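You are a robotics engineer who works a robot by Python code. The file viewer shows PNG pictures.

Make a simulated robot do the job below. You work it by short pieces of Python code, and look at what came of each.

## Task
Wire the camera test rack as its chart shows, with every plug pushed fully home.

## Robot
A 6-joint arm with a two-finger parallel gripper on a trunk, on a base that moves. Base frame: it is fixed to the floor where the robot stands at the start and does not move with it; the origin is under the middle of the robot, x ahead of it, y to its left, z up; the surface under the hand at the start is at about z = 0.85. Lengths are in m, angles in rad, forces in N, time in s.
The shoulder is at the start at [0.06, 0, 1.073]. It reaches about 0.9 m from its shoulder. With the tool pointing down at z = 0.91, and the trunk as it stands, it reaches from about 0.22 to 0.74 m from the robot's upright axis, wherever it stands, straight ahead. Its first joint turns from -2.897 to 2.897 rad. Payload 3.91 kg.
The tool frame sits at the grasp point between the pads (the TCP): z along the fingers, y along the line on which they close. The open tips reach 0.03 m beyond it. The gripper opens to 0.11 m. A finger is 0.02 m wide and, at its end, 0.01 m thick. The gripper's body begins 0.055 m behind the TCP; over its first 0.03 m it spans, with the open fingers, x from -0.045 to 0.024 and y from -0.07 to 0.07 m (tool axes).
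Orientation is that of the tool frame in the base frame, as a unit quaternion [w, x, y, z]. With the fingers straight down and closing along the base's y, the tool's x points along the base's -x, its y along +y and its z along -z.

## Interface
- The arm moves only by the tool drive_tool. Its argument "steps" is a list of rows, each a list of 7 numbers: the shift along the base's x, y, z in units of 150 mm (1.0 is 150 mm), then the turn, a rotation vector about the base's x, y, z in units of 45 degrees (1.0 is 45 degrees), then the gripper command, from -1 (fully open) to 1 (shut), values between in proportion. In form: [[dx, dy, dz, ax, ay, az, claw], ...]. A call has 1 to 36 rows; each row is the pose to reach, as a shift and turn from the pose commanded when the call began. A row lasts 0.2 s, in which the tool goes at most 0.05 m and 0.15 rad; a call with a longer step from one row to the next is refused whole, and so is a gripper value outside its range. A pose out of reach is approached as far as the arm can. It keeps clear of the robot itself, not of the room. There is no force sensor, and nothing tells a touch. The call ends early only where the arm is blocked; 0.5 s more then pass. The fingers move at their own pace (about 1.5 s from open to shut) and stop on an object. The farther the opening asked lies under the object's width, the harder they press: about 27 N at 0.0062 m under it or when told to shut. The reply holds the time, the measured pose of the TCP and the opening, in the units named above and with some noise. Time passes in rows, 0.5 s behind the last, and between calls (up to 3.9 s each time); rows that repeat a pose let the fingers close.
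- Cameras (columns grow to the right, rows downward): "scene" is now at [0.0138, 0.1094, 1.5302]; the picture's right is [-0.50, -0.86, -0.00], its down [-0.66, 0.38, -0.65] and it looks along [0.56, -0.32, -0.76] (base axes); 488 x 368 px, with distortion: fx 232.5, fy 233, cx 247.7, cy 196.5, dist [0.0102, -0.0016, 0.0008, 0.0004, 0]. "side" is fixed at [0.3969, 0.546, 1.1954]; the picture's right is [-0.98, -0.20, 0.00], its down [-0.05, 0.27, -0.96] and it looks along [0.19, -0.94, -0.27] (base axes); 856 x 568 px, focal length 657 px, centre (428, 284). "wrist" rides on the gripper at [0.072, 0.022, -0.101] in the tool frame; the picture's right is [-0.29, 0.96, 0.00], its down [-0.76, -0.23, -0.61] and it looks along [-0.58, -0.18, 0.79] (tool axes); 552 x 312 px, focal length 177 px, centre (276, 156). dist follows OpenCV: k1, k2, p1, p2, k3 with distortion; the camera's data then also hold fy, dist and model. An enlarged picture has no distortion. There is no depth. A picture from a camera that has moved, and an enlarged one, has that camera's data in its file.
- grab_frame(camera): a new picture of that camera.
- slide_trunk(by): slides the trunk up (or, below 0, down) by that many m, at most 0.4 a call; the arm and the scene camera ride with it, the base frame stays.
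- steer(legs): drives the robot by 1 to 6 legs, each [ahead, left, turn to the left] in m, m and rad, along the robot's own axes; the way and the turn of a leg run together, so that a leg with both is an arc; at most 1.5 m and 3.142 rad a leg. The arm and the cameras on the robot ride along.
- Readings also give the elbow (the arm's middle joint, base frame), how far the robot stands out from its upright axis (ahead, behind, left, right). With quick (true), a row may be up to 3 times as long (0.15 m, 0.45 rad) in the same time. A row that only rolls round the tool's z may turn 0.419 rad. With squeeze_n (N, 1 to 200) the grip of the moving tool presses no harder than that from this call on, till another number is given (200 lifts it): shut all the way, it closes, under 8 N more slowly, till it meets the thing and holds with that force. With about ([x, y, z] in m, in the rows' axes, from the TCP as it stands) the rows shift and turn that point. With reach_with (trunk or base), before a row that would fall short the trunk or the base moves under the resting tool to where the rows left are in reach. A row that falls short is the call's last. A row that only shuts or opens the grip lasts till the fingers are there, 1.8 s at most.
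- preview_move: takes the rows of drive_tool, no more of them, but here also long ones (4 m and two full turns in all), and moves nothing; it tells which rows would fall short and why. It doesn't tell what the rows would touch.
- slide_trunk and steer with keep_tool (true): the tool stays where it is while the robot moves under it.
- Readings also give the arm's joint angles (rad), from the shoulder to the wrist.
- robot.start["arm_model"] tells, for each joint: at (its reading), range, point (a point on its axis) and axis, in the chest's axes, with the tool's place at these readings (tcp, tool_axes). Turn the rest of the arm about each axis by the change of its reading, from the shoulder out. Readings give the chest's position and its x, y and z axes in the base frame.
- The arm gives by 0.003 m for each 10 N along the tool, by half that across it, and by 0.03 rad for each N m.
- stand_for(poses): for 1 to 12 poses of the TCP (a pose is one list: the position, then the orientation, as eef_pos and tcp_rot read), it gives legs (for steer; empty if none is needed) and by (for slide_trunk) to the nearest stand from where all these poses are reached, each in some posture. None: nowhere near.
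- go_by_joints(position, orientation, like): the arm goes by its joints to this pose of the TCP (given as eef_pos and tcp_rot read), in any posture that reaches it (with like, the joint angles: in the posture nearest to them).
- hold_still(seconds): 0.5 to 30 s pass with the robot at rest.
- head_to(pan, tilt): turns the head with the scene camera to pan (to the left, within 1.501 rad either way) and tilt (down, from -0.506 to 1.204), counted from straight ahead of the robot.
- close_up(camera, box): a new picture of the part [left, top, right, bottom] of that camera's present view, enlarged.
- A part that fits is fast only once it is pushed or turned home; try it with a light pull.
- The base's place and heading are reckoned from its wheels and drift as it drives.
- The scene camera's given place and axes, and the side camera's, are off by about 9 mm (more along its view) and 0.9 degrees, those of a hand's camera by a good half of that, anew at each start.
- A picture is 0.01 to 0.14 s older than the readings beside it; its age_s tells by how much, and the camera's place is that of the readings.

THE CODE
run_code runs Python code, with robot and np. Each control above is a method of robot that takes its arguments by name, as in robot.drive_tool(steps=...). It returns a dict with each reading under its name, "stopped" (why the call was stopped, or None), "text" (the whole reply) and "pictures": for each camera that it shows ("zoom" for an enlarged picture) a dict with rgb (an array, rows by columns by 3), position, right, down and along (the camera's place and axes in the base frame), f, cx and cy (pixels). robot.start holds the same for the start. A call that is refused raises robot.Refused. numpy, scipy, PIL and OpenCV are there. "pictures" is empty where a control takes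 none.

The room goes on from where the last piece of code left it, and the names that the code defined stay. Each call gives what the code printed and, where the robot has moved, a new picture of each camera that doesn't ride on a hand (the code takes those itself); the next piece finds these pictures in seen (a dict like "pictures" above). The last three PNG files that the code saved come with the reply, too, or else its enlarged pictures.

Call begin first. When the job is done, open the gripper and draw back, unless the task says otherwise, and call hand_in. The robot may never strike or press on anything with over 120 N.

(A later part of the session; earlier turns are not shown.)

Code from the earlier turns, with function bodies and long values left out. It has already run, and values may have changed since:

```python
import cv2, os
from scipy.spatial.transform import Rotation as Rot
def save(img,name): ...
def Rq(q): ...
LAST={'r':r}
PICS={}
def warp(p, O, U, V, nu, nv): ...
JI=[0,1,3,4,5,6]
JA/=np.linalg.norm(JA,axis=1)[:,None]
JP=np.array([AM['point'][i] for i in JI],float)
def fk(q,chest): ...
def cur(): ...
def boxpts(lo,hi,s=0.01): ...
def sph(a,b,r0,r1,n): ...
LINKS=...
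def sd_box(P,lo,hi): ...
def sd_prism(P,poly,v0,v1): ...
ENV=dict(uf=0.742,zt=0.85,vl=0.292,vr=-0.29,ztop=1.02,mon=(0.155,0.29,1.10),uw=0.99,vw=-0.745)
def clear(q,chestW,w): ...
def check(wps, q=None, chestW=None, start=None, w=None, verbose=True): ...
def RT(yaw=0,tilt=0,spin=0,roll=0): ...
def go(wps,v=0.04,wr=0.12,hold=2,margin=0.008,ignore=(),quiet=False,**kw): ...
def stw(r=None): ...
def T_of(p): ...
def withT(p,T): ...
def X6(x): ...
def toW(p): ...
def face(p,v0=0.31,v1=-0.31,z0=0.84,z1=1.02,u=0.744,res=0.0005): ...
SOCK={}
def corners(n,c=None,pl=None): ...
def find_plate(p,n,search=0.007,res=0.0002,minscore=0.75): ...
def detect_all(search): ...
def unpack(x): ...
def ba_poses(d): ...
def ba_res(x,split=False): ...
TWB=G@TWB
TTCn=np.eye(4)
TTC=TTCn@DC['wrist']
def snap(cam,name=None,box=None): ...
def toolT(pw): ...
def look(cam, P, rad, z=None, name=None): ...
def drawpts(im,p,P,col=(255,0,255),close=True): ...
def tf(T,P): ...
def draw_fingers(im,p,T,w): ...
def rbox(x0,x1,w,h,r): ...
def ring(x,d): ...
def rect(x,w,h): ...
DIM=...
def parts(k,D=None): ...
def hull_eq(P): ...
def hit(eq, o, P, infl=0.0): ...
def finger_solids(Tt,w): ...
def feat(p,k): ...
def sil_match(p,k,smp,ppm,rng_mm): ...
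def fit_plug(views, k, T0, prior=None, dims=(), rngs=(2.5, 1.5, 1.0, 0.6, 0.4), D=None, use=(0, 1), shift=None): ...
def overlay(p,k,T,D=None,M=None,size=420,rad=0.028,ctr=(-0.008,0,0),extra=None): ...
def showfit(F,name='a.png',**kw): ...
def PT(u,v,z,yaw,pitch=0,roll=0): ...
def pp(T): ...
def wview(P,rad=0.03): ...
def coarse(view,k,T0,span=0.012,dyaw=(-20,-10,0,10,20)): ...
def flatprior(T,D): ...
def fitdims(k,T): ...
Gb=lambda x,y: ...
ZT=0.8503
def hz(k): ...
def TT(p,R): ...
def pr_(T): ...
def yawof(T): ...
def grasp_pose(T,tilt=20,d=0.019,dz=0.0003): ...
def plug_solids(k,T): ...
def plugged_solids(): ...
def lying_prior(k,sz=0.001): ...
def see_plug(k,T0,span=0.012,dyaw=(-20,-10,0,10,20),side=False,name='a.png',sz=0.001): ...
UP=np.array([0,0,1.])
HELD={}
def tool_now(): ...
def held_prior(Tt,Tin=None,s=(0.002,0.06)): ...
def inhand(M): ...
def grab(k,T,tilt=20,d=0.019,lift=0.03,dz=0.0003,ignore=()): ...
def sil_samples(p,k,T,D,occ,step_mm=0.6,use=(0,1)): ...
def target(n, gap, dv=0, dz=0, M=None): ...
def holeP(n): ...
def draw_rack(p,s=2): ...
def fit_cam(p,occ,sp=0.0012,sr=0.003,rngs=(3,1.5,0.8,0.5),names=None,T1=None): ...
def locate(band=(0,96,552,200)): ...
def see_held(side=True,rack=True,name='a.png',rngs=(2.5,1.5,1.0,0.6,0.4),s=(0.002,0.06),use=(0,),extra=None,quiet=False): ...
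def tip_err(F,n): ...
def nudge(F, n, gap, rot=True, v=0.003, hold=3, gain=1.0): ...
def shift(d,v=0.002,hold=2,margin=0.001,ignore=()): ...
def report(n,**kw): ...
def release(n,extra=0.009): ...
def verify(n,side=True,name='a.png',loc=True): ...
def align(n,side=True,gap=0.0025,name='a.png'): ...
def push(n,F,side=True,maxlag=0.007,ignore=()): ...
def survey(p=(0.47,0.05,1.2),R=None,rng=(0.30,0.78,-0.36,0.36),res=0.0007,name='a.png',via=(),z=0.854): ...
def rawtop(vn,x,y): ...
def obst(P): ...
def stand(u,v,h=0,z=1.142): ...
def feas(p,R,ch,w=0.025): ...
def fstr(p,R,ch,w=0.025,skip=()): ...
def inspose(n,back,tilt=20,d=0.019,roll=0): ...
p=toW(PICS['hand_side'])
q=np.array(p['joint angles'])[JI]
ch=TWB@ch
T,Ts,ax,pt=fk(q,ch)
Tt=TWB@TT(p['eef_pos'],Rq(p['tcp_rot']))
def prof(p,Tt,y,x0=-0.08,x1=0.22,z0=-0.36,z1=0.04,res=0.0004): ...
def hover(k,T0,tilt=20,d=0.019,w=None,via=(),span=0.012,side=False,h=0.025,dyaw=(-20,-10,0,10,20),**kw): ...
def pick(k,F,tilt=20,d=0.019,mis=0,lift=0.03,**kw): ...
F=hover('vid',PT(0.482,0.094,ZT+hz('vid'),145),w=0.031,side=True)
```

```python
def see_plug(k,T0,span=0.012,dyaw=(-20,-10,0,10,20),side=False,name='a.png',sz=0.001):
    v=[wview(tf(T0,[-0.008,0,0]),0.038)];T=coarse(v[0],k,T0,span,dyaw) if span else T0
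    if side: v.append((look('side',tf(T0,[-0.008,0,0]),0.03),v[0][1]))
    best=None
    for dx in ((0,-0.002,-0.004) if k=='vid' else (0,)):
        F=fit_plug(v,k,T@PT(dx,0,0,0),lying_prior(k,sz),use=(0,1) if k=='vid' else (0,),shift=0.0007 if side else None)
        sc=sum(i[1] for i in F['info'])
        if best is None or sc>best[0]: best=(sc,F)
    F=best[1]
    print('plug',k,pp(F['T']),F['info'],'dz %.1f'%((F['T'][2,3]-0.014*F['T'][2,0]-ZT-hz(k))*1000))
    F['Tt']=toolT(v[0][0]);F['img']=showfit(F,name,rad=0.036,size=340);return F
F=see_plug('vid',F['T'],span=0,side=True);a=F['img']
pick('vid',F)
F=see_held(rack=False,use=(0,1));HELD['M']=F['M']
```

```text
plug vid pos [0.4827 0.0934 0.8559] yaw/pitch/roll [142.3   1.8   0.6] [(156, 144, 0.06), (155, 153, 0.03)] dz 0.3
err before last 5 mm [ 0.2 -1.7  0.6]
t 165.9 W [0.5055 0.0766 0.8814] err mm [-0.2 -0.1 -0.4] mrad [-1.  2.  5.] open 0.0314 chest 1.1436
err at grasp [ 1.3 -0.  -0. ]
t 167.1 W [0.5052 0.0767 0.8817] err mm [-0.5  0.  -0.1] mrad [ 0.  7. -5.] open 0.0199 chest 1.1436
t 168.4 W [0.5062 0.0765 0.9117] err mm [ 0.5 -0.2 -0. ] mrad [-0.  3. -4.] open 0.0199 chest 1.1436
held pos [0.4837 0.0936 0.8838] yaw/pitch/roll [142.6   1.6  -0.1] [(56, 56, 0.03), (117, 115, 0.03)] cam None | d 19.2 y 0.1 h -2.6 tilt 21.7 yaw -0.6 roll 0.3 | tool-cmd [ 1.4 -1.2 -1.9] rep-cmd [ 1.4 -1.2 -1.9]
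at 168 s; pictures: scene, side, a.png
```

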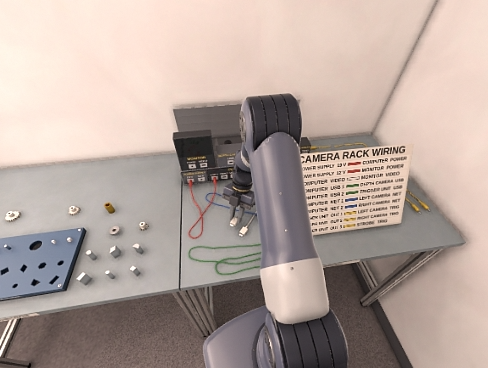

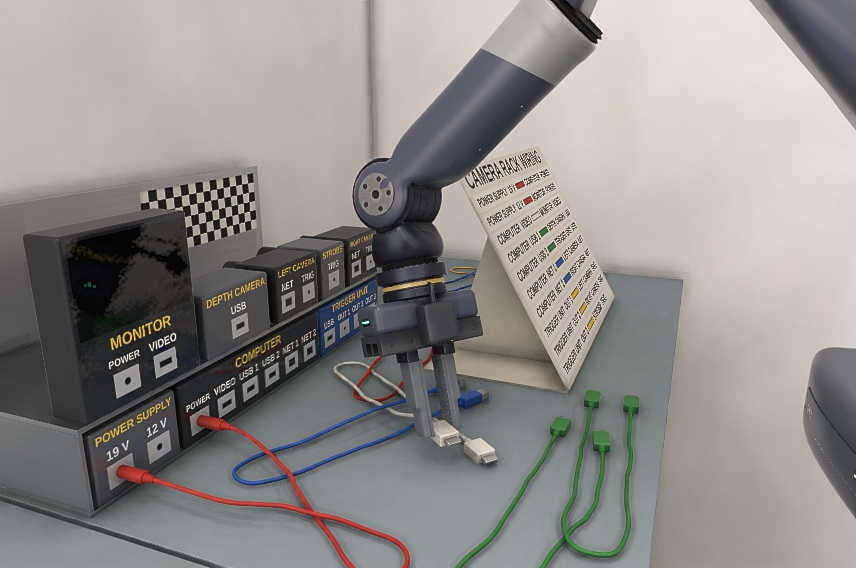

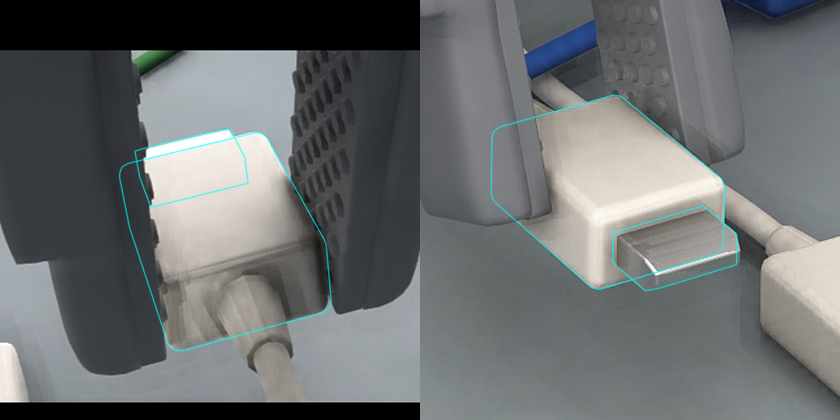

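```python
def hp(u,v,z,yaw,pitch=0,roll=0): return pr_(PT(u,v,z,yaw,pitch,roll)@np.linalg.inv(HELD['M']))
_see_held=see_held
def see_held(*a,**kw):
    if HELD['k']=='vid': kw['use']=(0,1)
    return _see_held(*a,**kw)
BIAS=np.array([0,0.0002,0.0002])
def tip_err(F,n): return tf(F['T'],[DIM[HELD['k']]['l'],0,0])-SOCK[n]['c']-BIAS
def nudge(F,n,gap,rot=True,v=0.003,hold=3,gain=1.0):
    k=HELD['k'];l=DIM[k]['l'];pc,Rc=cur();T=F['T'];t=tf(T,[l,0,0]);rv=Rot.from_matrix(T[:3,:3].T).as_rotvec()
    if 'H' not in DIM[k]: rv[0]=0
    rv=np.where(abs(rv)>np.radians(0.7),rv,0) if rot else np.zeros(3)
    dR=Rot.from_rotvec(rv);dt=SOCK[n]['c']+BIAS-[gap,0,0]-t;dt[1:]*=gain;p=t+dt+dR.apply(pc-t)
    return go([(p,dR*Rc)],v=v,wr=0.03,hold=hold,margin=0.002,quiet=True)
def align(n,side=True,gap=0.0025,name='a.png',tol=0.55):
    F=see_held(side=side,name=None,extra=[holeP(n)]);HELD['M']=F['M']
    for i in range(3):
        nudge(F,n,gap,rot=(i==0),gain=1.0 if i==0 else 0.7)
        F=see_held(side=side,name=None,quiet=True,extra=[holeP(n)],rngs=(1.5,1,0.6,0.4));e=tip_err(F,n)*1000
        print('  tip err',np.round(e,2),np.round(Rot.from_matrix(F['T'][:3,:3]).as_euler('ZYX',degrees=True),1),F['info'])
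        if np.abs(e[1:]).max()<tol: break
    HELD['M']=F['M']
    if name: save(F['img'],name)
    return F
p,R=target('CVID',0.012)
go([hp(0.475,0.12,0.915,110),hp(0.51,0.15,0.915,55),hp(0.59,0.13,0.915,0),hp(0.69,0.0995,0.90,0),(p,R)],v=0.02,wr=0.1,hold=4)
F=align('CVID')
```

```text
t 176.2 W [0.6883 0.1    0.9016] err mm [-0.9  0.4 -0.7] mrad [3. 0. 4.] open 0.0202 chest 1.1436
held pos [0.7187 0.1005 0.8767] yaw/pitch/roll [-0.2 -0.1 -0.7] [(94, 89, 0.07), (83, 81, 0.04)] cam (228, 228, 0.02) | d 19.4 y -0.1 h -2.4 tilt 21.5 yaw -0.1 roll 1.1 | tool-cmd [-1.   0.7 -0.2] rep-cmd [-1.1  1.2  1.5]
  tip err [-1.86 -1.39  0.3 ] [-0.1 -0.2 -0.3] [(105, 99, 0.07), (87, 87, 0.06)]
  tip err [-2.94  0.63  0.99] [-0.2 -0.  -0.2] [(105, 105, 0.03), (85, 85, 0.06)]
  tip err [-2.99  1.24  0.04] [-0.3 -0.  -0.3] [(105, 104, 0.04), (89, 88, 0.06)]
at 180 s; pictures: scene, side, a.png
```

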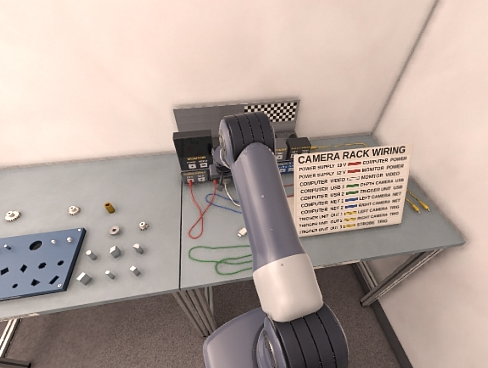

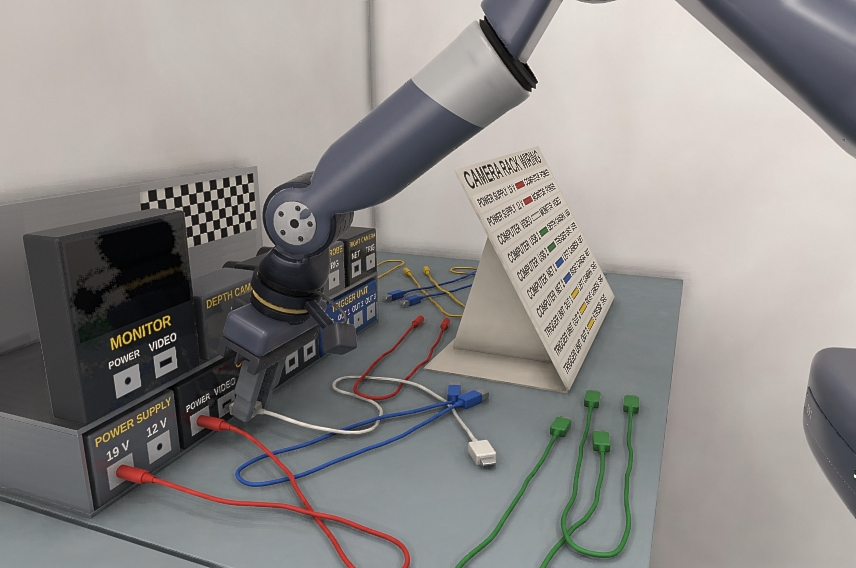

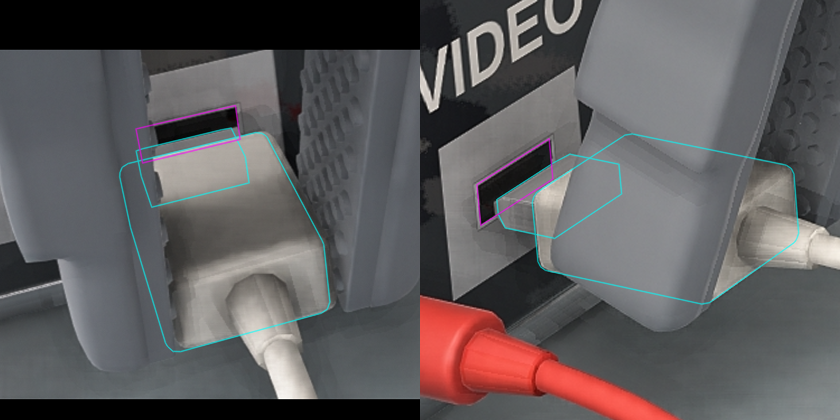

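```python
def quick_tip():
    Tc,inf,Tr=locate();Tt=Tc@np.linalg.inv(TTC);pc,Rc=cur()
    t=tf(Tt@HELD['M'],[DIM[HELD['k']]['l'],0,0]);tc=tf(TT(pc,Rc)@HELD['M'],[DIM[HELD['k']]['l'],0,0]);tr=tf(Tr@np.linalg.inv(TTC)@HELD['M'],[DIM[HELD['k']]['l'],0,0])
    return t,tc,tr
def pq(lbl):
    t,tc,tr=quick_tip();print(lbl,'true-cmd',np.round((t-tc)*1000,2),'rep-cmd',np.round((tr-tc)*1000,2),'tip',np.round((t-SOCK['CVID']['c'])*1000,2),LAST['r']['joint angles'])
pq('now')
for i in range(2): LAST['r']=robot.hold_still(seconds=1.0);pq('hold')
for i in range(2): shift([0,0,0],hold=3);pq('same')
for i in range(4): shift([0,-0.0003,0],hold=3);pq('-0.3')
```

```text
now true-cmd [-0.58  0.63  0.05] rep-cmd [-0.2  -0.02 -0.01] tip [-2.99  1.44  0.24] [0.047, 1.145, 0.0, 1.075, -0.087, 0.548, 0.213]
hold true-cmd [-0.57  0.6   0.06] rep-cmd [-0.18 -0.13 -0.01] tip [-2.98  1.41  0.25] [0.047, 1.145, 0.0, 1.075, -0.087, 0.548, 0.213]
hold true-cmd [-0.58  0.6   0.05] rep-cmd [-0.28 -0.14 -0.01] tip [-2.99  1.41  0.24] [0.047, 1.145, 0.0, 1.075, -0.087, 0.548, 0.213]
same true-cmd [-0.57  0.6   0.06] rep-cmd [-0.18 -0.12 -0.01] tip [-2.99  1.41  0.25] [0.047, 1.145, 0.0, 1.075, -0.087, 0.548, 0.213]
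same true-cmd [-0.57  0.61  0.06] rep-cmd [-0.18 -0.12 -0.01] tip [-2.99  1.42  0.25] [0.047, 1.145, 0.0, 1.075, -0.087, 0.548, 0.213]
-0.3 true-cmd [-0.58  0.91  0.05] rep-cmd [-0.28  0.16 -0.01] tip [-2.99  1.42  0.24] [0.047, 1.145, 0.0, 1.075, -0.087, 0.548, 0.213]
-0.3 true-cmd [-0.07 -0.29  0.15] rep-cmd [0.91 0.18 0.51] tip [-2.48 -0.08  0.34] [0.051, 1.145, 0.0, 1.075, -0.086, 0.548, 0.208]
-0.3 true-cmd [-0.07  0.01  0.17] rep-cmd [0.91 0.49 0.51] tip [-2.48 -0.07  0.36] [0.051, 1.145, 0.0, 1.075, -0.086, 0.548, 0.208]
-0.3 true-cmd [-0.43 -0.04 -0.77] rep-cmd [-0.45 -0.17 -1.98] tip [-2.84 -0.43 -0.58] [0.051, 1.145, 0.0, 1.075, -0.086, 0.546, 0.208]
at 187 s; pictures: scene, side, 466_zoom.png, 467_zoom.png, 468_zoom.png
```

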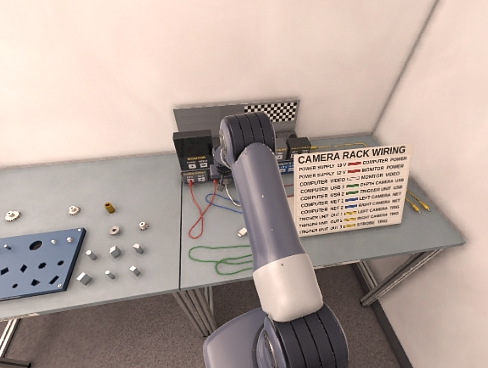

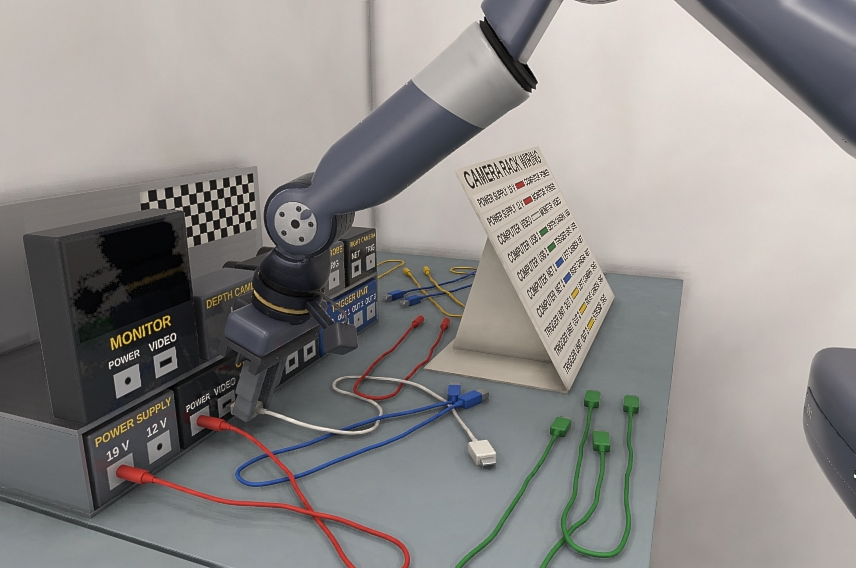

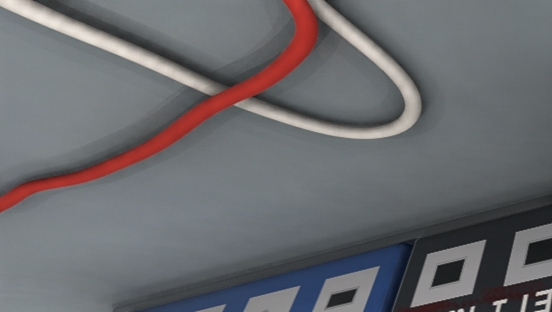

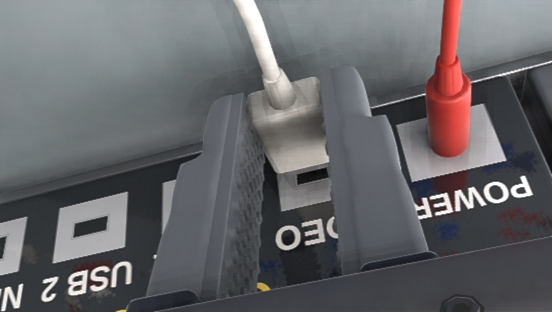

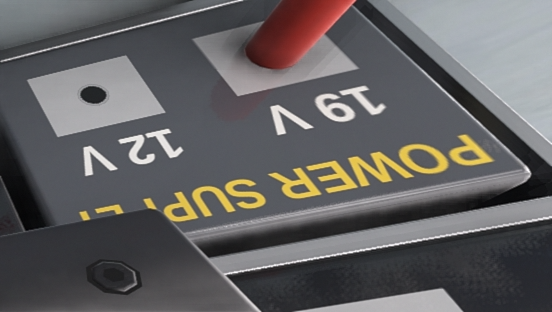

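```python
def finish(n,F=None,side=True,**kw):
    F=F or see_held(side=side,name=None,quiet=True,rngs=(1.5,1,0.6,0.4))
    ok=push(n,F,side=side,**kw)
    if ok: release(n);return verify(n,side=side)
    print('NOT CONFIRMED')
F=finish('CVID')
```

```text
front-face [-7.7  0.6  0.8]  ypr [-0.6  0.5 -0.5] [(99, 97, 0.03), (76, 73, 0.07)] | d 18.5 y -1.1 h -3.2 tilt 21.7 yaw 0.4 roll 1.1 | tool-cmd [-3.4  0.4  0.4] open 0.0198
Traceback (most recent call last):
  File "code47", line 7, in <module>
    F=finish('CVID')
  File "code47", line 4, in finish
    ok=push(n,F,side=side,**kw)
  File "code35", line 7, in push
    save(F['img'],'a.png');shift([-0.007,0,0],ignore=ignore);raise RuntimeError('tip did not enter; backed off')
                                                             ^^^^^^^^^^^^^^^^^^^^^^^^^^^^^^^^^^^^^^^^^^^^^^^^^^^
RuntimeError: tip did not enter; backed off
at 190 s; pictures: scene, side, a.png
```

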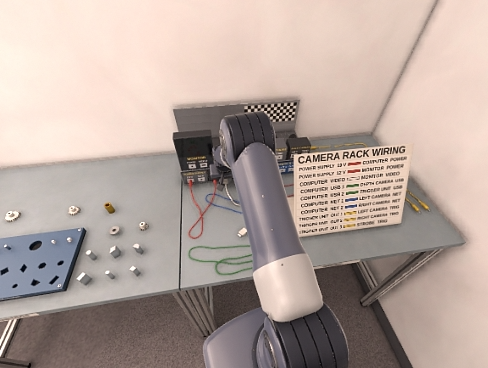

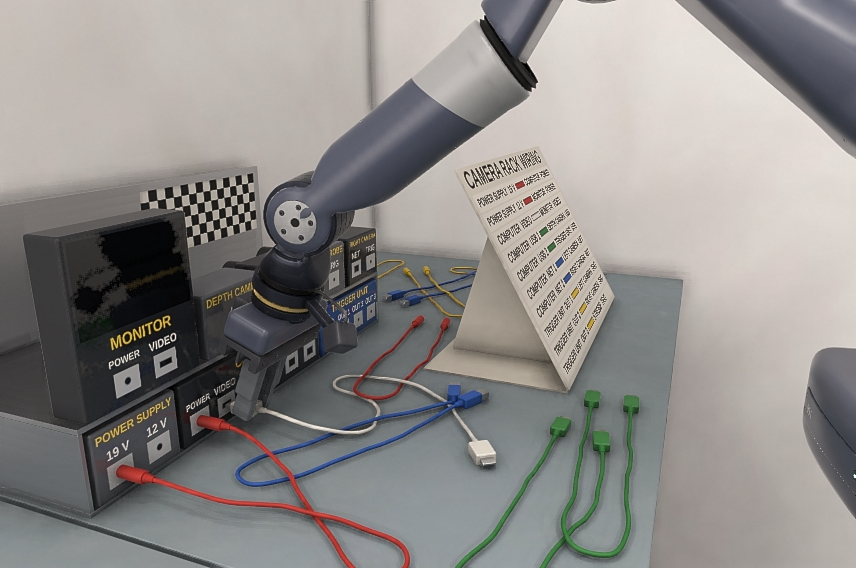

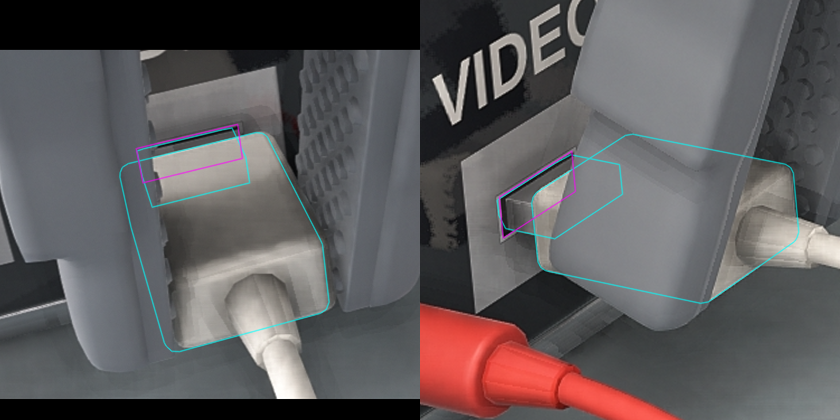

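```python
_sil=sil_samples
def sil_samples(p,k,T,D,occ,step_mm=0.6,use=(0,1)):
    out,ppm=_sil(p,k,T,D,occ,step_mm,use);Pw=[tf(T,P) for P in parts(k,D)];o2=[]
    for a,i,j,t,q,n in out:
        P=Pw[a][i]*(1-t[:,None])+Pw[a][j]*t[:,None]
        ok=~((P[:,0]>(0.7405-(0.0012 if a==1 else 0.0002)))&(abs(P[:,1])<0.275)&(P[:,2]<1.0))
        o2.append((a,i[ok],j[ok],t[ok],q[ok],n[ok]))
    return o2,ppm
kw=dict(rngs=(1.5,1,0.6,0.4))
F=report('CVID',**kw);print(tip_err(F,'CVID')*1000);ims=[]
for s_ in (0.003,0.002,0.002):
    shift([s_,0,0],hold=3);F=report('CVID',**kw);ims.append(F['img'])
save(np.vstack([ims[0],ims[-1]]),'a.png')
```

```text
front-face [-11.8  -0.3   0.8]  ypr [-0.1  0.1 -0. ] [(106, 105, 0.03), (84, 83, 0.08)] | d 18.5 y -1.2 h -3.2 tilt 21.6 yaw -0.2 roll 0.4 | tool-cmd [-0.7 -0.5  0.2] open 0.0198
[-2.8013 -0.5264  0.5613]
  front-face [-9.3  0.3  0.6]  ypr [-0.3 -1.1 -0.1] [(79, 79, 0.03), (57, 55, 0.1)] | d 18.6 y -1.2 h -3.2 tilt 20.3 yaw -0.1 roll 0.6 | tool-cmd [-1.2  0.1 -0.3] open 0.0198
  front-face [-7.8  0.4  0.6]  ypr [-1.3 -1.3 -0.7] [(81, 79, 0.03), (49, 45, 0.07)] | d 18.7 y -1.0 h -3.1 tilt 20.1 yaw 1.0 roll 1.2 | tool-cmd [-1.7  0.7 -0.2] open 0.0198
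  front-face [-7.3  0.4  0.7]  ypr [-1.5 -1.2 -0.8] [(76, 76, 0.03), (45, 44, 0.06)] | d 18.7 y -1.0 h -3.1 tilt 20.0 yaw 1.2 roll 1.3 | tool-cmd [-3.2  0.7 -0.1] open 0.0198
at 193 s; pictures: scene, side, a.png
```

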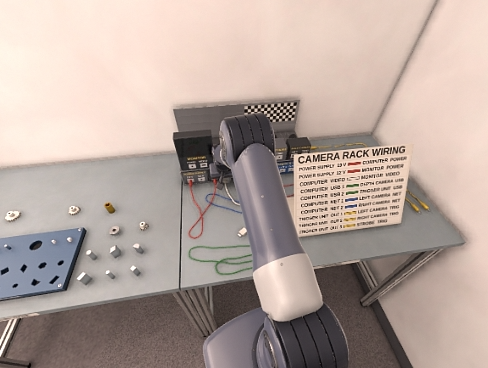

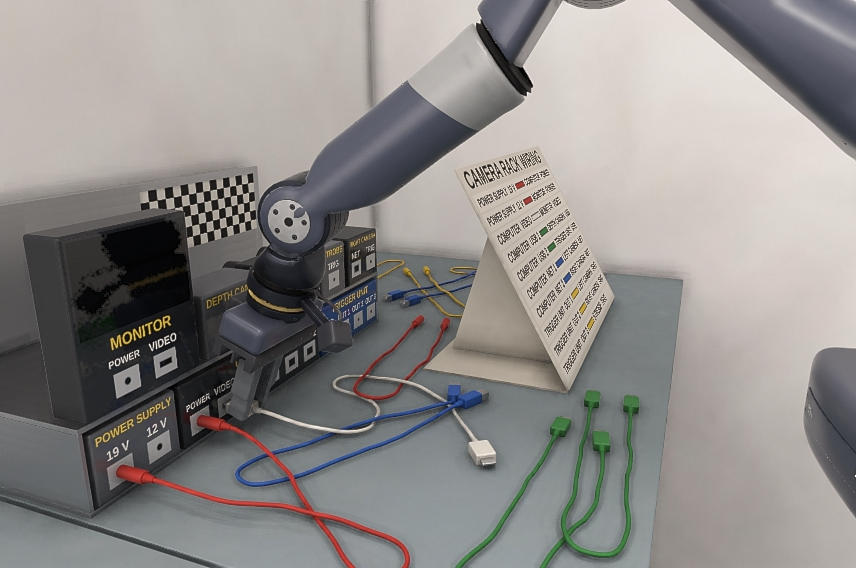

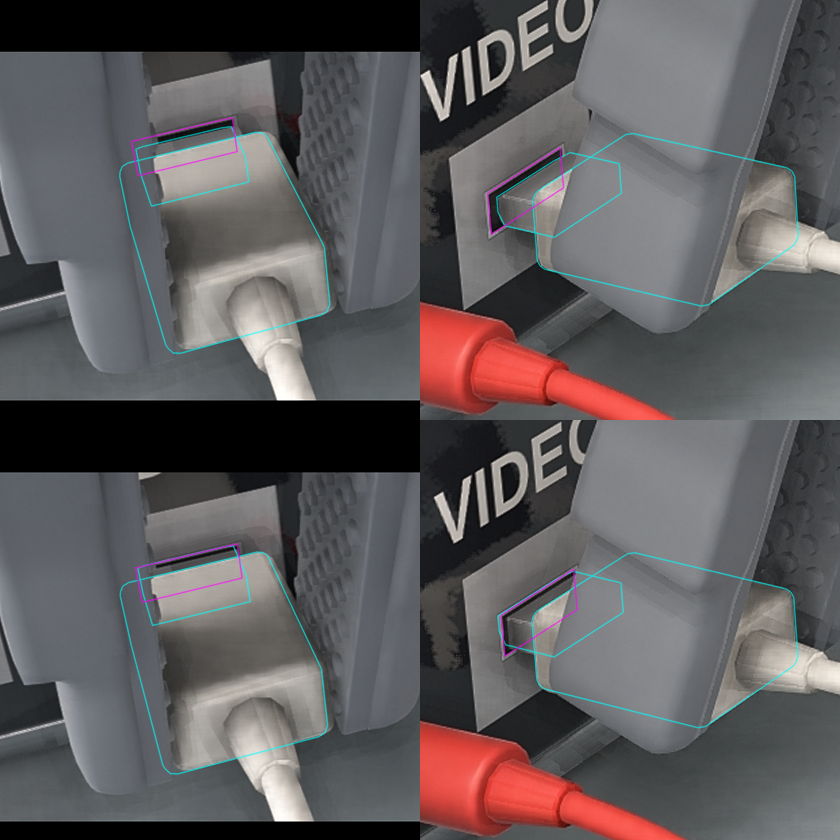

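```python
HELD['M']=F['M']
for s_ in (0.0015,0.0015):
    shift([s_,0,0],hold=3);F=report('CVID',**kw)
pw,ps=F['Ms'][0][0],F['Ms'][1][0];T=PT(*SOCK['CVID']['c'],0)
save(np.hstack([overlay(p_,None,T,size=560,rad=0.016,ctr=(-0.003,0,0)) for p_ in (pw,ps)]),'a.png')
```

```text
front-face [-5.9  0.5  0.6]  ypr [-1.2 -1.1 -0.7] [(56, 55, 0.04), (52, 51, 0.08)] | d 18.8 y -1.0 h -3.1 tilt 20.0 yaw 1.0 roll 1.2 | tool-cmd [-3.3  0.8 -0.1] open 0.0198
  front-face [-5.4  0.5  0.8]  ypr [-1.4 -1.3 -0.6] [(68, 66, 0.03), (42, 41, 0.08)] | d 18.7 y -1.0 h -3.1 tilt 19.8 yaw 1.2 roll 1.1 | tool-cmd [-4.2  0.8 -0. ] open 0.0198
at 194 s; pictures: scene, side, a.png
```

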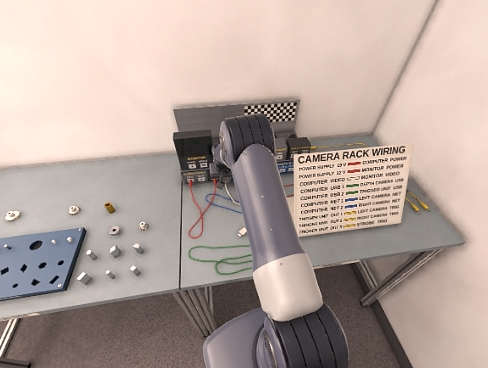

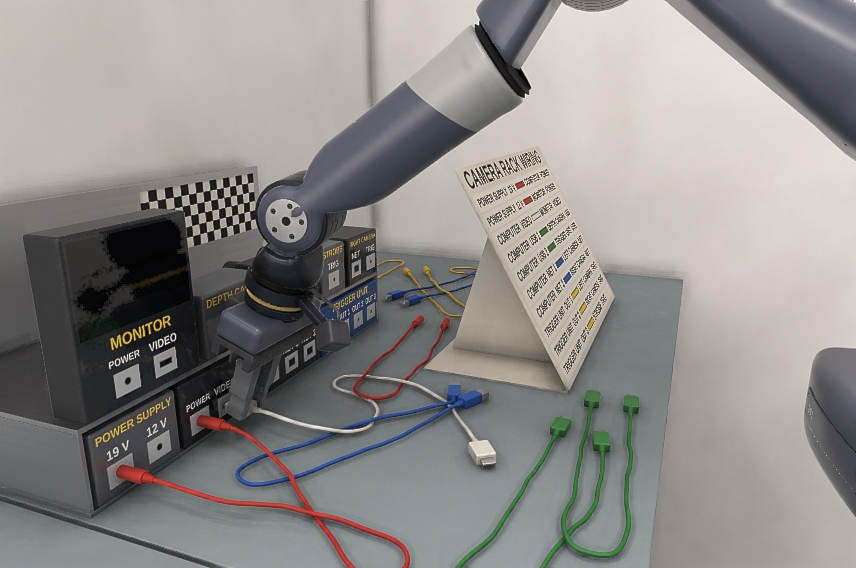

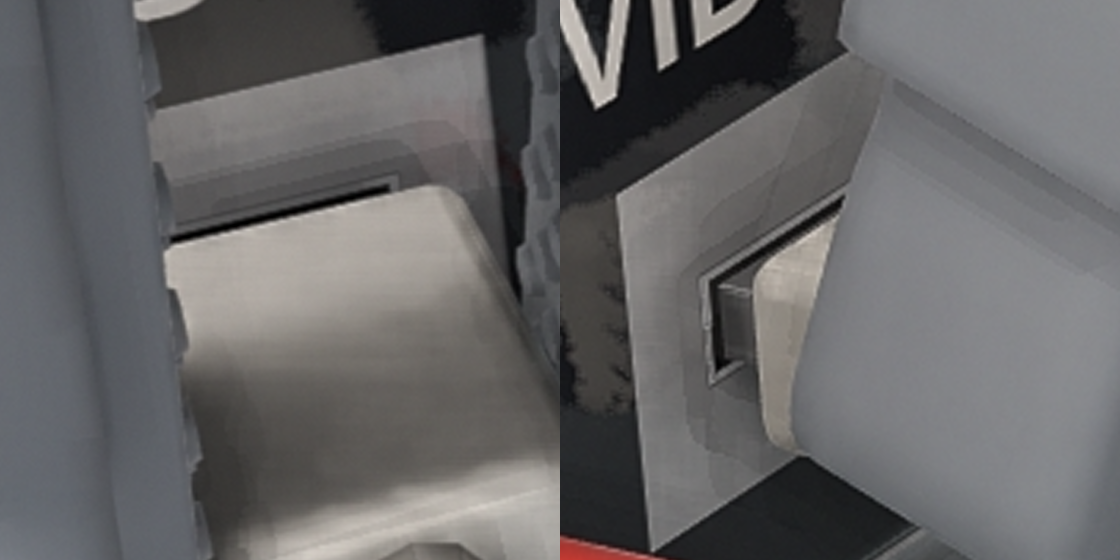

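```python
def push(n,F,side=True,maxlag=0.0085,ignore=(),entered=False,lag0=None):
    k=HELD['k'];l=DIM[k]['l'];c=SOCK[n]['c'];e=tip_err(F,n);kw=dict(side=side,rngs=(1.5,1,0.6,0.4));d0=np.linalg.inv(F['M'])@[0,0,.03,1]
    if lag0 is None: lag0=(F['Tt'][:3,3]-cur()[0])[0]
    lag=lambda: -((F['Tt'][:3,3]-cur()[0])[0]-lag0)
    if not entered:
        shift([-e[0]+0.0045,-0.4*e[1],-0.4*e[2]],hold=3,ignore=ignore);F=report(n,**kw)
        if F['T'][0,3]-c[0]<-(l-0.0011):
            save(F['img'],'a.png');shift([-0.007,0,0],ignore=ignore);raise RuntimeError('tip did not enter; backed off')
    for i in range(10):
        ff=F['T'][0,3]-c[0]
        s=min(max(0.0014,-ff*0.7+0.0005),max(0.0014,-ff+0.0045-lag()),0.005)
        if lag()>maxlag or ((np.linalg.inv(F['M'])@[0,0,.03,1])-d0)[0]>0.002: print('  lag or slip limit');break
        shift([s,0,0],hold=3,ignore=ignore,margin=-0.004);F=report(n,**kw);ff2=F['T'][0,3]-c[0];HELD['M']=F['M']
        if ff2>-0.0006 and ff2-ff<0.00022 and lag()>0.0042: break
    home=F['T'][0,3]-c[0];save(F['img'],'a.png')
    shift([-lag()-0.0015,0,0],hold=3,margin=-0.004,ignore=ignore);F=report(n,**kw);after=F['T'][0,3]-c[0]
    shift([0.003,0,0],hold=1,margin=-0.004,ignore=ignore);shift([-0.0012,0,0],hold=1,margin=-0.004,ignore=ignore)
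    print('  home %.2f after pull %.2f'%(home*1000,after*1000));HELD['M']=F['M']
    return home>-0.0006 and home-after<0.0003
F=finish('CVID',F,entered=True,lag0=-0.0006)
```

```text
front-face [-1.   0.6  0.8]  ypr [-1.3 -0.9 -0.5] [(68, 67, 0.03), (41, 41, 0.04)] | d 18.6 y -1.0 h -3.1 tilt 20.1 yaw 1.1 roll 1.1 | tool-cmd [-4.1  0.8  0.1] open 0.0198
  front-face [-0.9  0.4  0.7]  ypr [-1.6 -0.7 -0.7] [(70, 66, 0.02), (44, 44, 0.06)] | d 18.7 y -1.0 h -3.1 tilt 20.0 yaw 1.4 roll 1.3 | tool-cmd [-5.3  0.8  0.2] open 0.0198
  front-face [-0.9  0.5  0.8]  ypr [-1.6 -0.4 -0.8] [(71, 69, 0.02), (45, 45, 0.08)] | d 18.6 y -1.0 h -3.1 tilt 20.1 yaw 1.2 roll 1.2 | tool-cmd [-6.6  0.9  0.3] open 0.0198
  front-face [-0.9  0.5  0.8]  ypr [-1.5 -0.3 -0.6] [(69, 67, 0.03), (44, 44, 0.08)] | d 18.7 y -1.0 h -3.1 tilt 20.0 yaw 1.2 roll 1.0 | tool-cmd [-7.8  0.9  0.5] open 0.0198
  front-face [-0.9  0.6  0.8]  ypr [-1.5 -0.3 -0.6] [(69, 68, 0.03), (45, 45, 0.08)] | d 18.6 y -1.0 h -3.1 tilt 20.0 yaw 1.1 roll 1.0 | tool-cmd [-9.2  1.   0.5] open 0.0198
  lag or slip limit
  front-face [-1.   0.4  0.7]  ypr [-1.8 -1.3 -0.7] [(67, 65, 0.02), (39, 39, 0.05)] | d 18.7 y -1.0 h -3.1 tilt 20.1 yaw 1.4 roll 1.1 | tool-cmd [ 0.3  0.9 -0.2] open 0.0198
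  home -0.91 after pull -0.98
NOT CONFIRMED
at 202 s; pictures: scene, side, a.png
```

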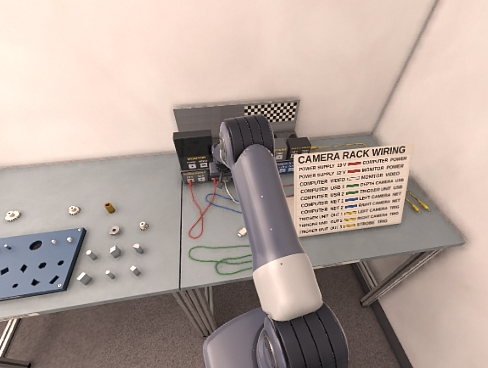

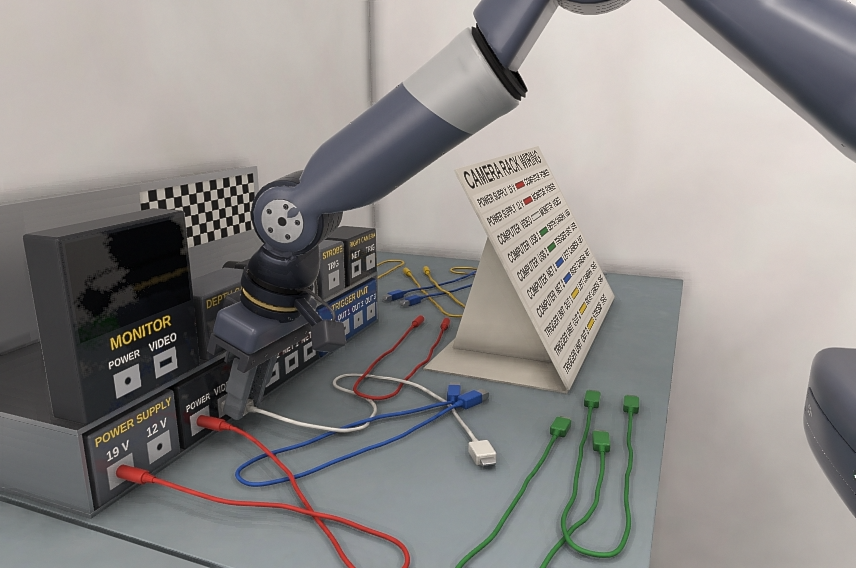

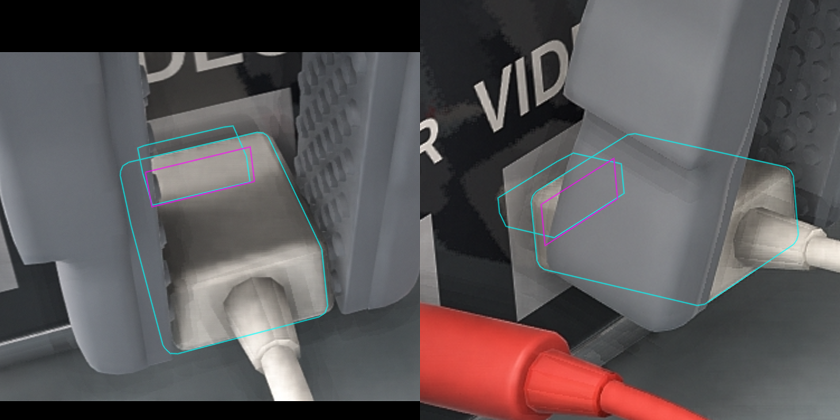

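```python
release('CVID');pc,Rc=cur();go([(pc+[-0.01,0,0.01],Rc,0.05)],quiet=True);F=verify('CVID')
T=PT(*SOCK['CVID']['c'],0)
save(np.hstack([overlay(p_,None,T,size=520,rad=0.02) for p_,_,_ in F['Ms']]),'a.png')
```

```text
t 205.5 W [0.6836 0.0978 0.9315] err mm [-0.5 -0.6 -1.4] mrad [-1. -0.  3.] open 0.0301 chest 1.1428
CVID front-face mm [-0.21 -0.06  0.17] ypr [ 0.2 -1.2  0.1] [(105, 102, 0.03), (107, 106, 0.06)] (339, 339, 0.03)
at 206 s; pictures: scene, side, a.png
```

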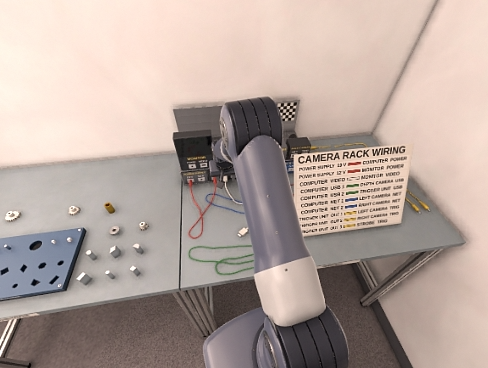

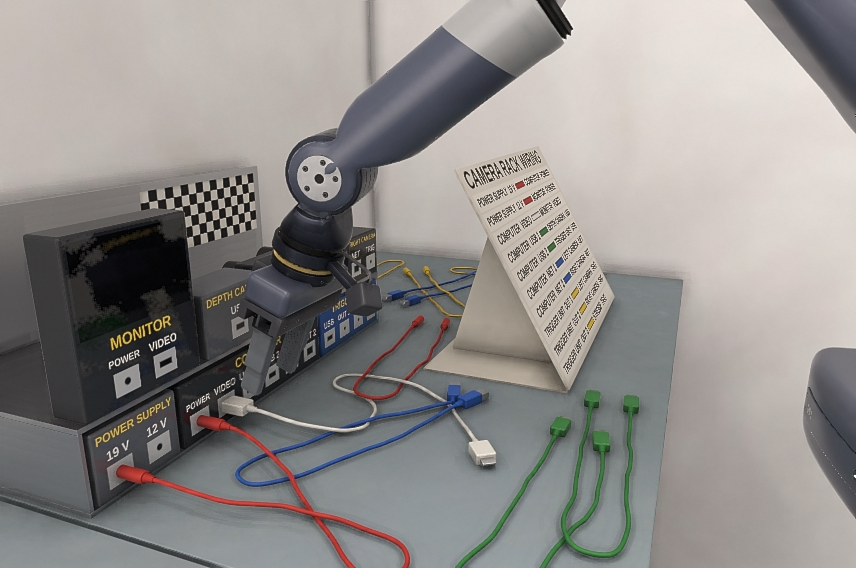

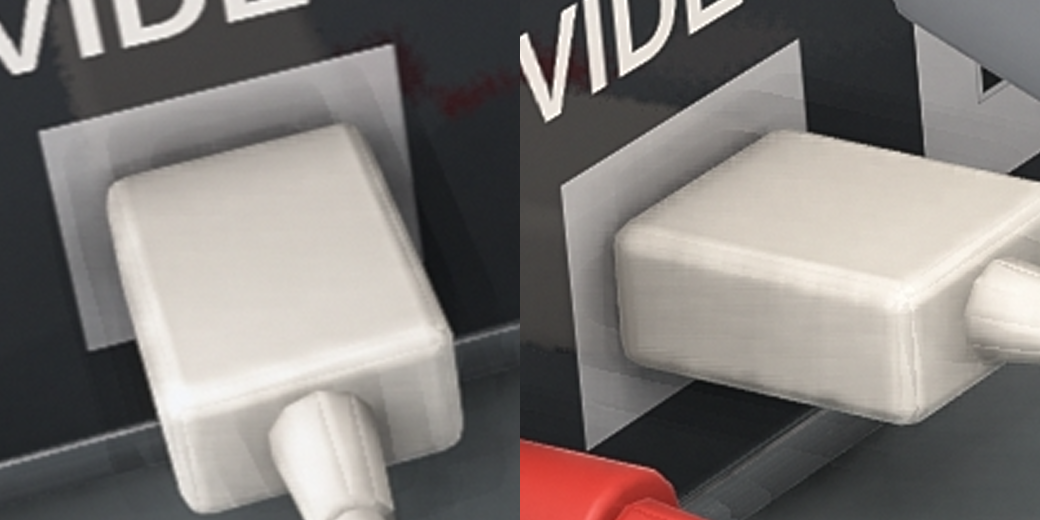

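```python
def push(n,F,side=True,maxlag=0.008,ignore=(),entered=False,lag0=None):
    k=HELD['k'];l=DIM[k]['l'];c=SOCK[n]['c'];e=tip_err(F,n);kw=dict(side=side,rngs=(1.5,1,0.6,0.4));d0=np.linalg.inv(F['M'])@[0,0,.03,1]
    if lag0 is None: lag0=(F['Tt'][:3,3]-cur()[0])[0]
    lag=lambda: -((F['Tt'][:3,3]-cur()[0])[0]-lag0)
    def rep():
        F=see_held(extra=[holeP(n)],quiet=True,name=None,**kw);return F
    log=[]
    def lg(): log.append('%.1f/%.1f'%((F['T'][0,3]-c[0])*1000,lag()*1000))
    if not entered:
        shift([-e[0]+0.0045,-0.4*e[1],-0.4*e[2]],hold=3,ignore=ignore);F=report(n,**kw);lg()
        if F['T'][0,3]-c[0]<-(l-0.0011):
            save(F['img'],'a.png');shift([-0.007,0,0],ignore=ignore);raise RuntimeError('tip did not enter; backed off')
    for i in range(10):
        ff=F['T'][0,3]-c[0]
        s=min(max(0.0016,-ff*0.7+0.0005),max(0.0016,-ff+0.0042-lag()),0.005)
        if lag()>maxlag or ((np.linalg.inv(F['M'])@[0,0,.03,1])-d0)[0]>0.002: print('  lag or slip limit');break
        shift([s,0,0],hold=3,ignore=ignore,margin=-0.004);F=rep();ff2=F['T'][0,3]-c[0];HELD['M']=F['M'];lg()
        if ff2>-0.0012 and ff2-ff<0.00022 and lag()>0.0045: break
    home=F['T'][0,3]-c[0];save(F['img'],'a.png')
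    shift([-lag()-0.0018,0,0],hold=3,margin=-0.004,ignore=ignore);F=report(n,**kw);after=F['T'][0,3]-c[0];lg()
    shift([0.0033,0,0],hold=1,margin=-0.004,ignore=ignore);shift([-0.0012,0,0],hold=1,margin=-0.004,ignore=ignore)
    print('  gap/lag mm:',' '.join(log));HELD['M']=F['M']
    return home>-0.0012 and home-after<0.0003
pc,Rc=cur()
im=survey((0.46,0.06,1.2),RT(0,-6),via=[(pc+[-0.05,0,0.08],Rc)],rng=(0.30,0.78,-0.25,0.32),res=0.0006)
```

```text
at 209 s; pictures: scene, side, a.png
```

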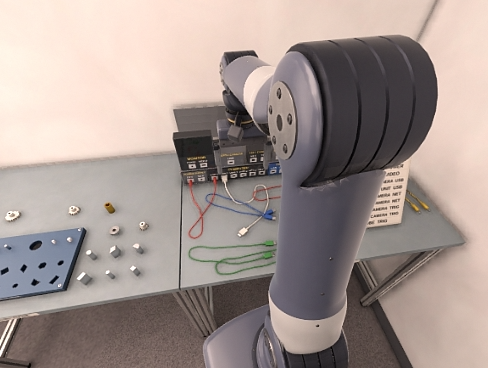

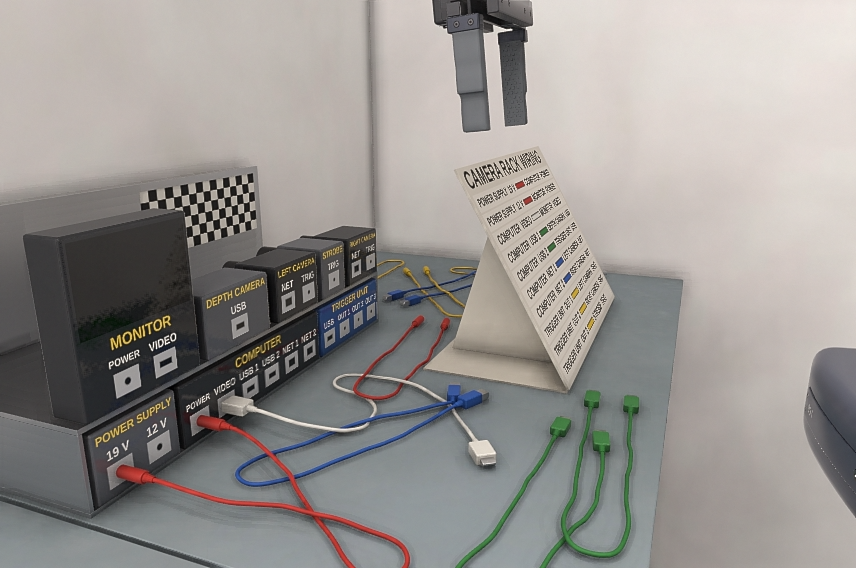

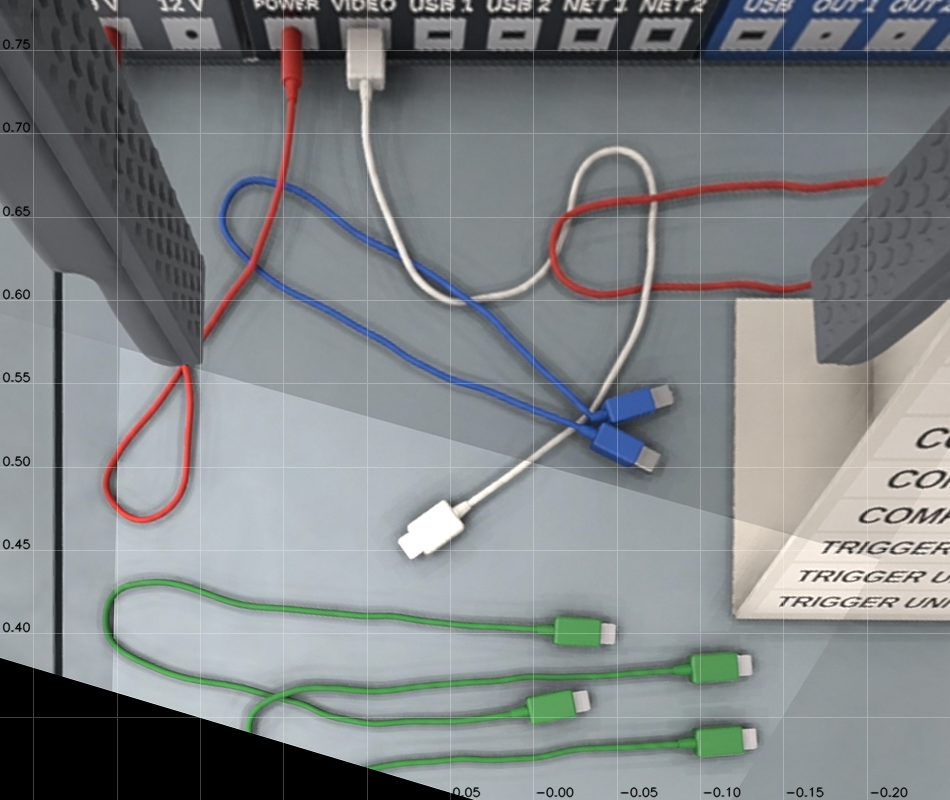

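```python
TA=PT(0.541,-0.070,ZT+hz('net'),-77);TB=PT(0.507,-0.062,ZT+hz('net'),-115)
FA=hover('net',TA,w=0.04,span=0.005,dyaw=(-5,0,5),side=True,h=0.03,d=0.005)
FB=see_plug('net',TB,span=0.005,dyaw=(-5,0,5),side=True)
save(np.vstack([FA['img'],FB['img']]),'a.png')
rel=np.linalg.inv(FA['T'])@FB['T'];print(tf(rel,[[0.013,0.006,0],[0,0.00725,0],[-0.0275,0.00725,0]]))
```

```text
plug net pos [ 0.5385 -0.0695  0.8561] yaw/pitch/roll [-72.9   2.    0.6] [(136, 124, 0.05), (71, 68, 0.04)] dz 0.0
plug net pos [ 0.5057 -0.0625  0.8559] yaw/pitch/roll [-116.9   -0.1   -0.9] [(136, 135, 0.04), (122, 120, 0.01)] dz -0.7
[[-0.0028 -0.034  -0.    ]
 [-0.0112 -0.0241 -0.0005]
 [-0.031  -0.005  -0.0014]]
at 212 s; pictures: scene, side, a.png
```

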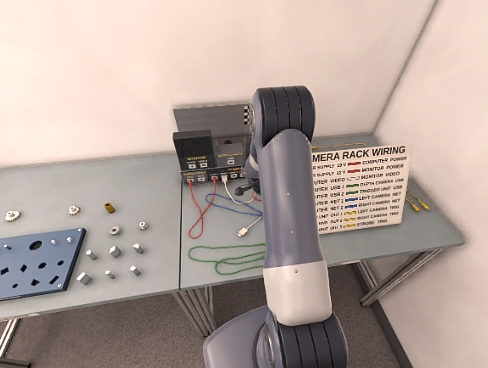

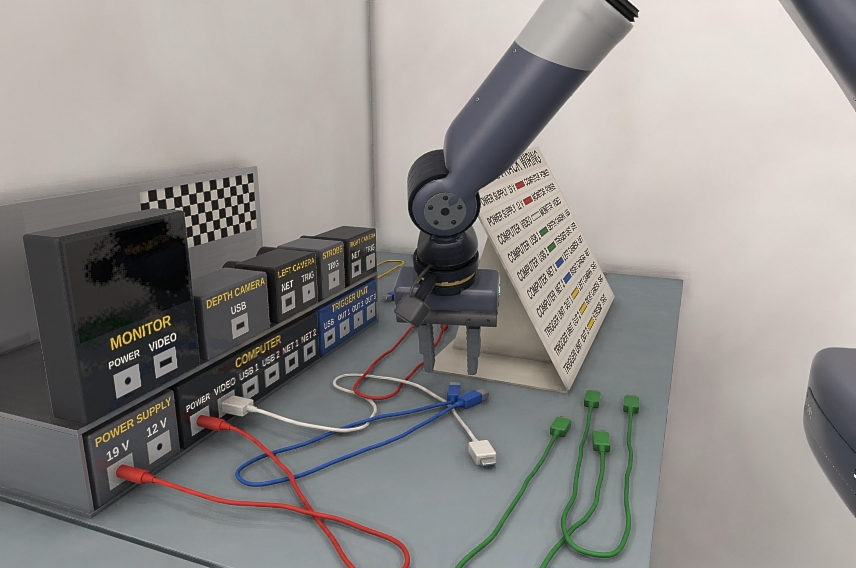

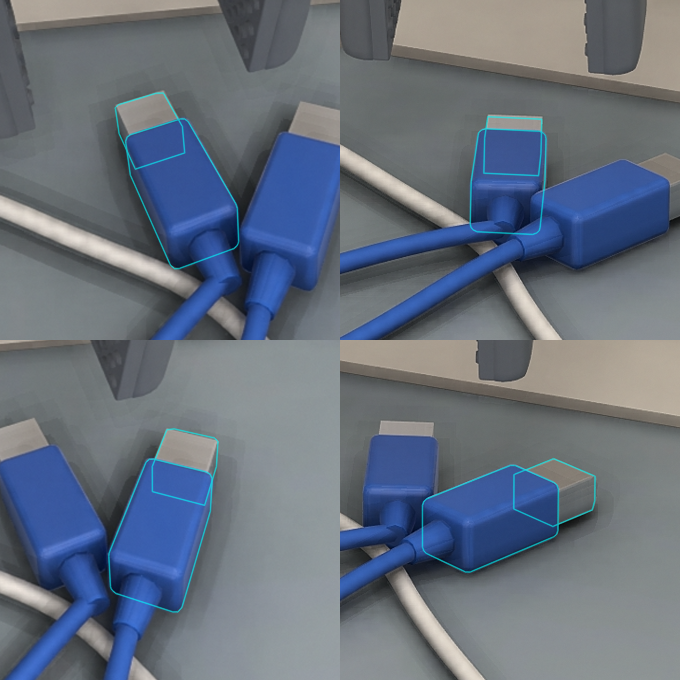

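```python
TA=FA['T'];ig=('fing-table',)
p0,R=grasp_pose(TA,20,-0.001,0.002);p1,_=grasp_pose(TA,20,0.021,0.002)
go([(p0+0.025*UP,R,0.022)],hold=4,quiet=True);go([(p0,R)],v=0.008,ignore=ig,quiet=True);go([(p1,R)],v=0.003,ignore=ig,hold=2)
go([(p1+0.022*UP,R,0.025)],v=0.008,ignore=ig,hold=3,quiet=True)
FA=see_plug('net',TA,span=0.004,dyaw=(-10,0,10),side=True)
```

```text
t 217.0 W [ 0.5288 -0.0414  0.8826] err mm [-0.6 -1.8 -1.3] mrad [3. 5. 0.] open 0.0226 chest 1.1435
plug net pos [ 0.5395 -0.0692  0.8561] yaw/pitch/roll [-76.2   0.4  -0.5] [(130, 130, 0.04), (102, 100, 0.05)] dz -0.4
at 218 s; pictures: scene, side, a.png
```

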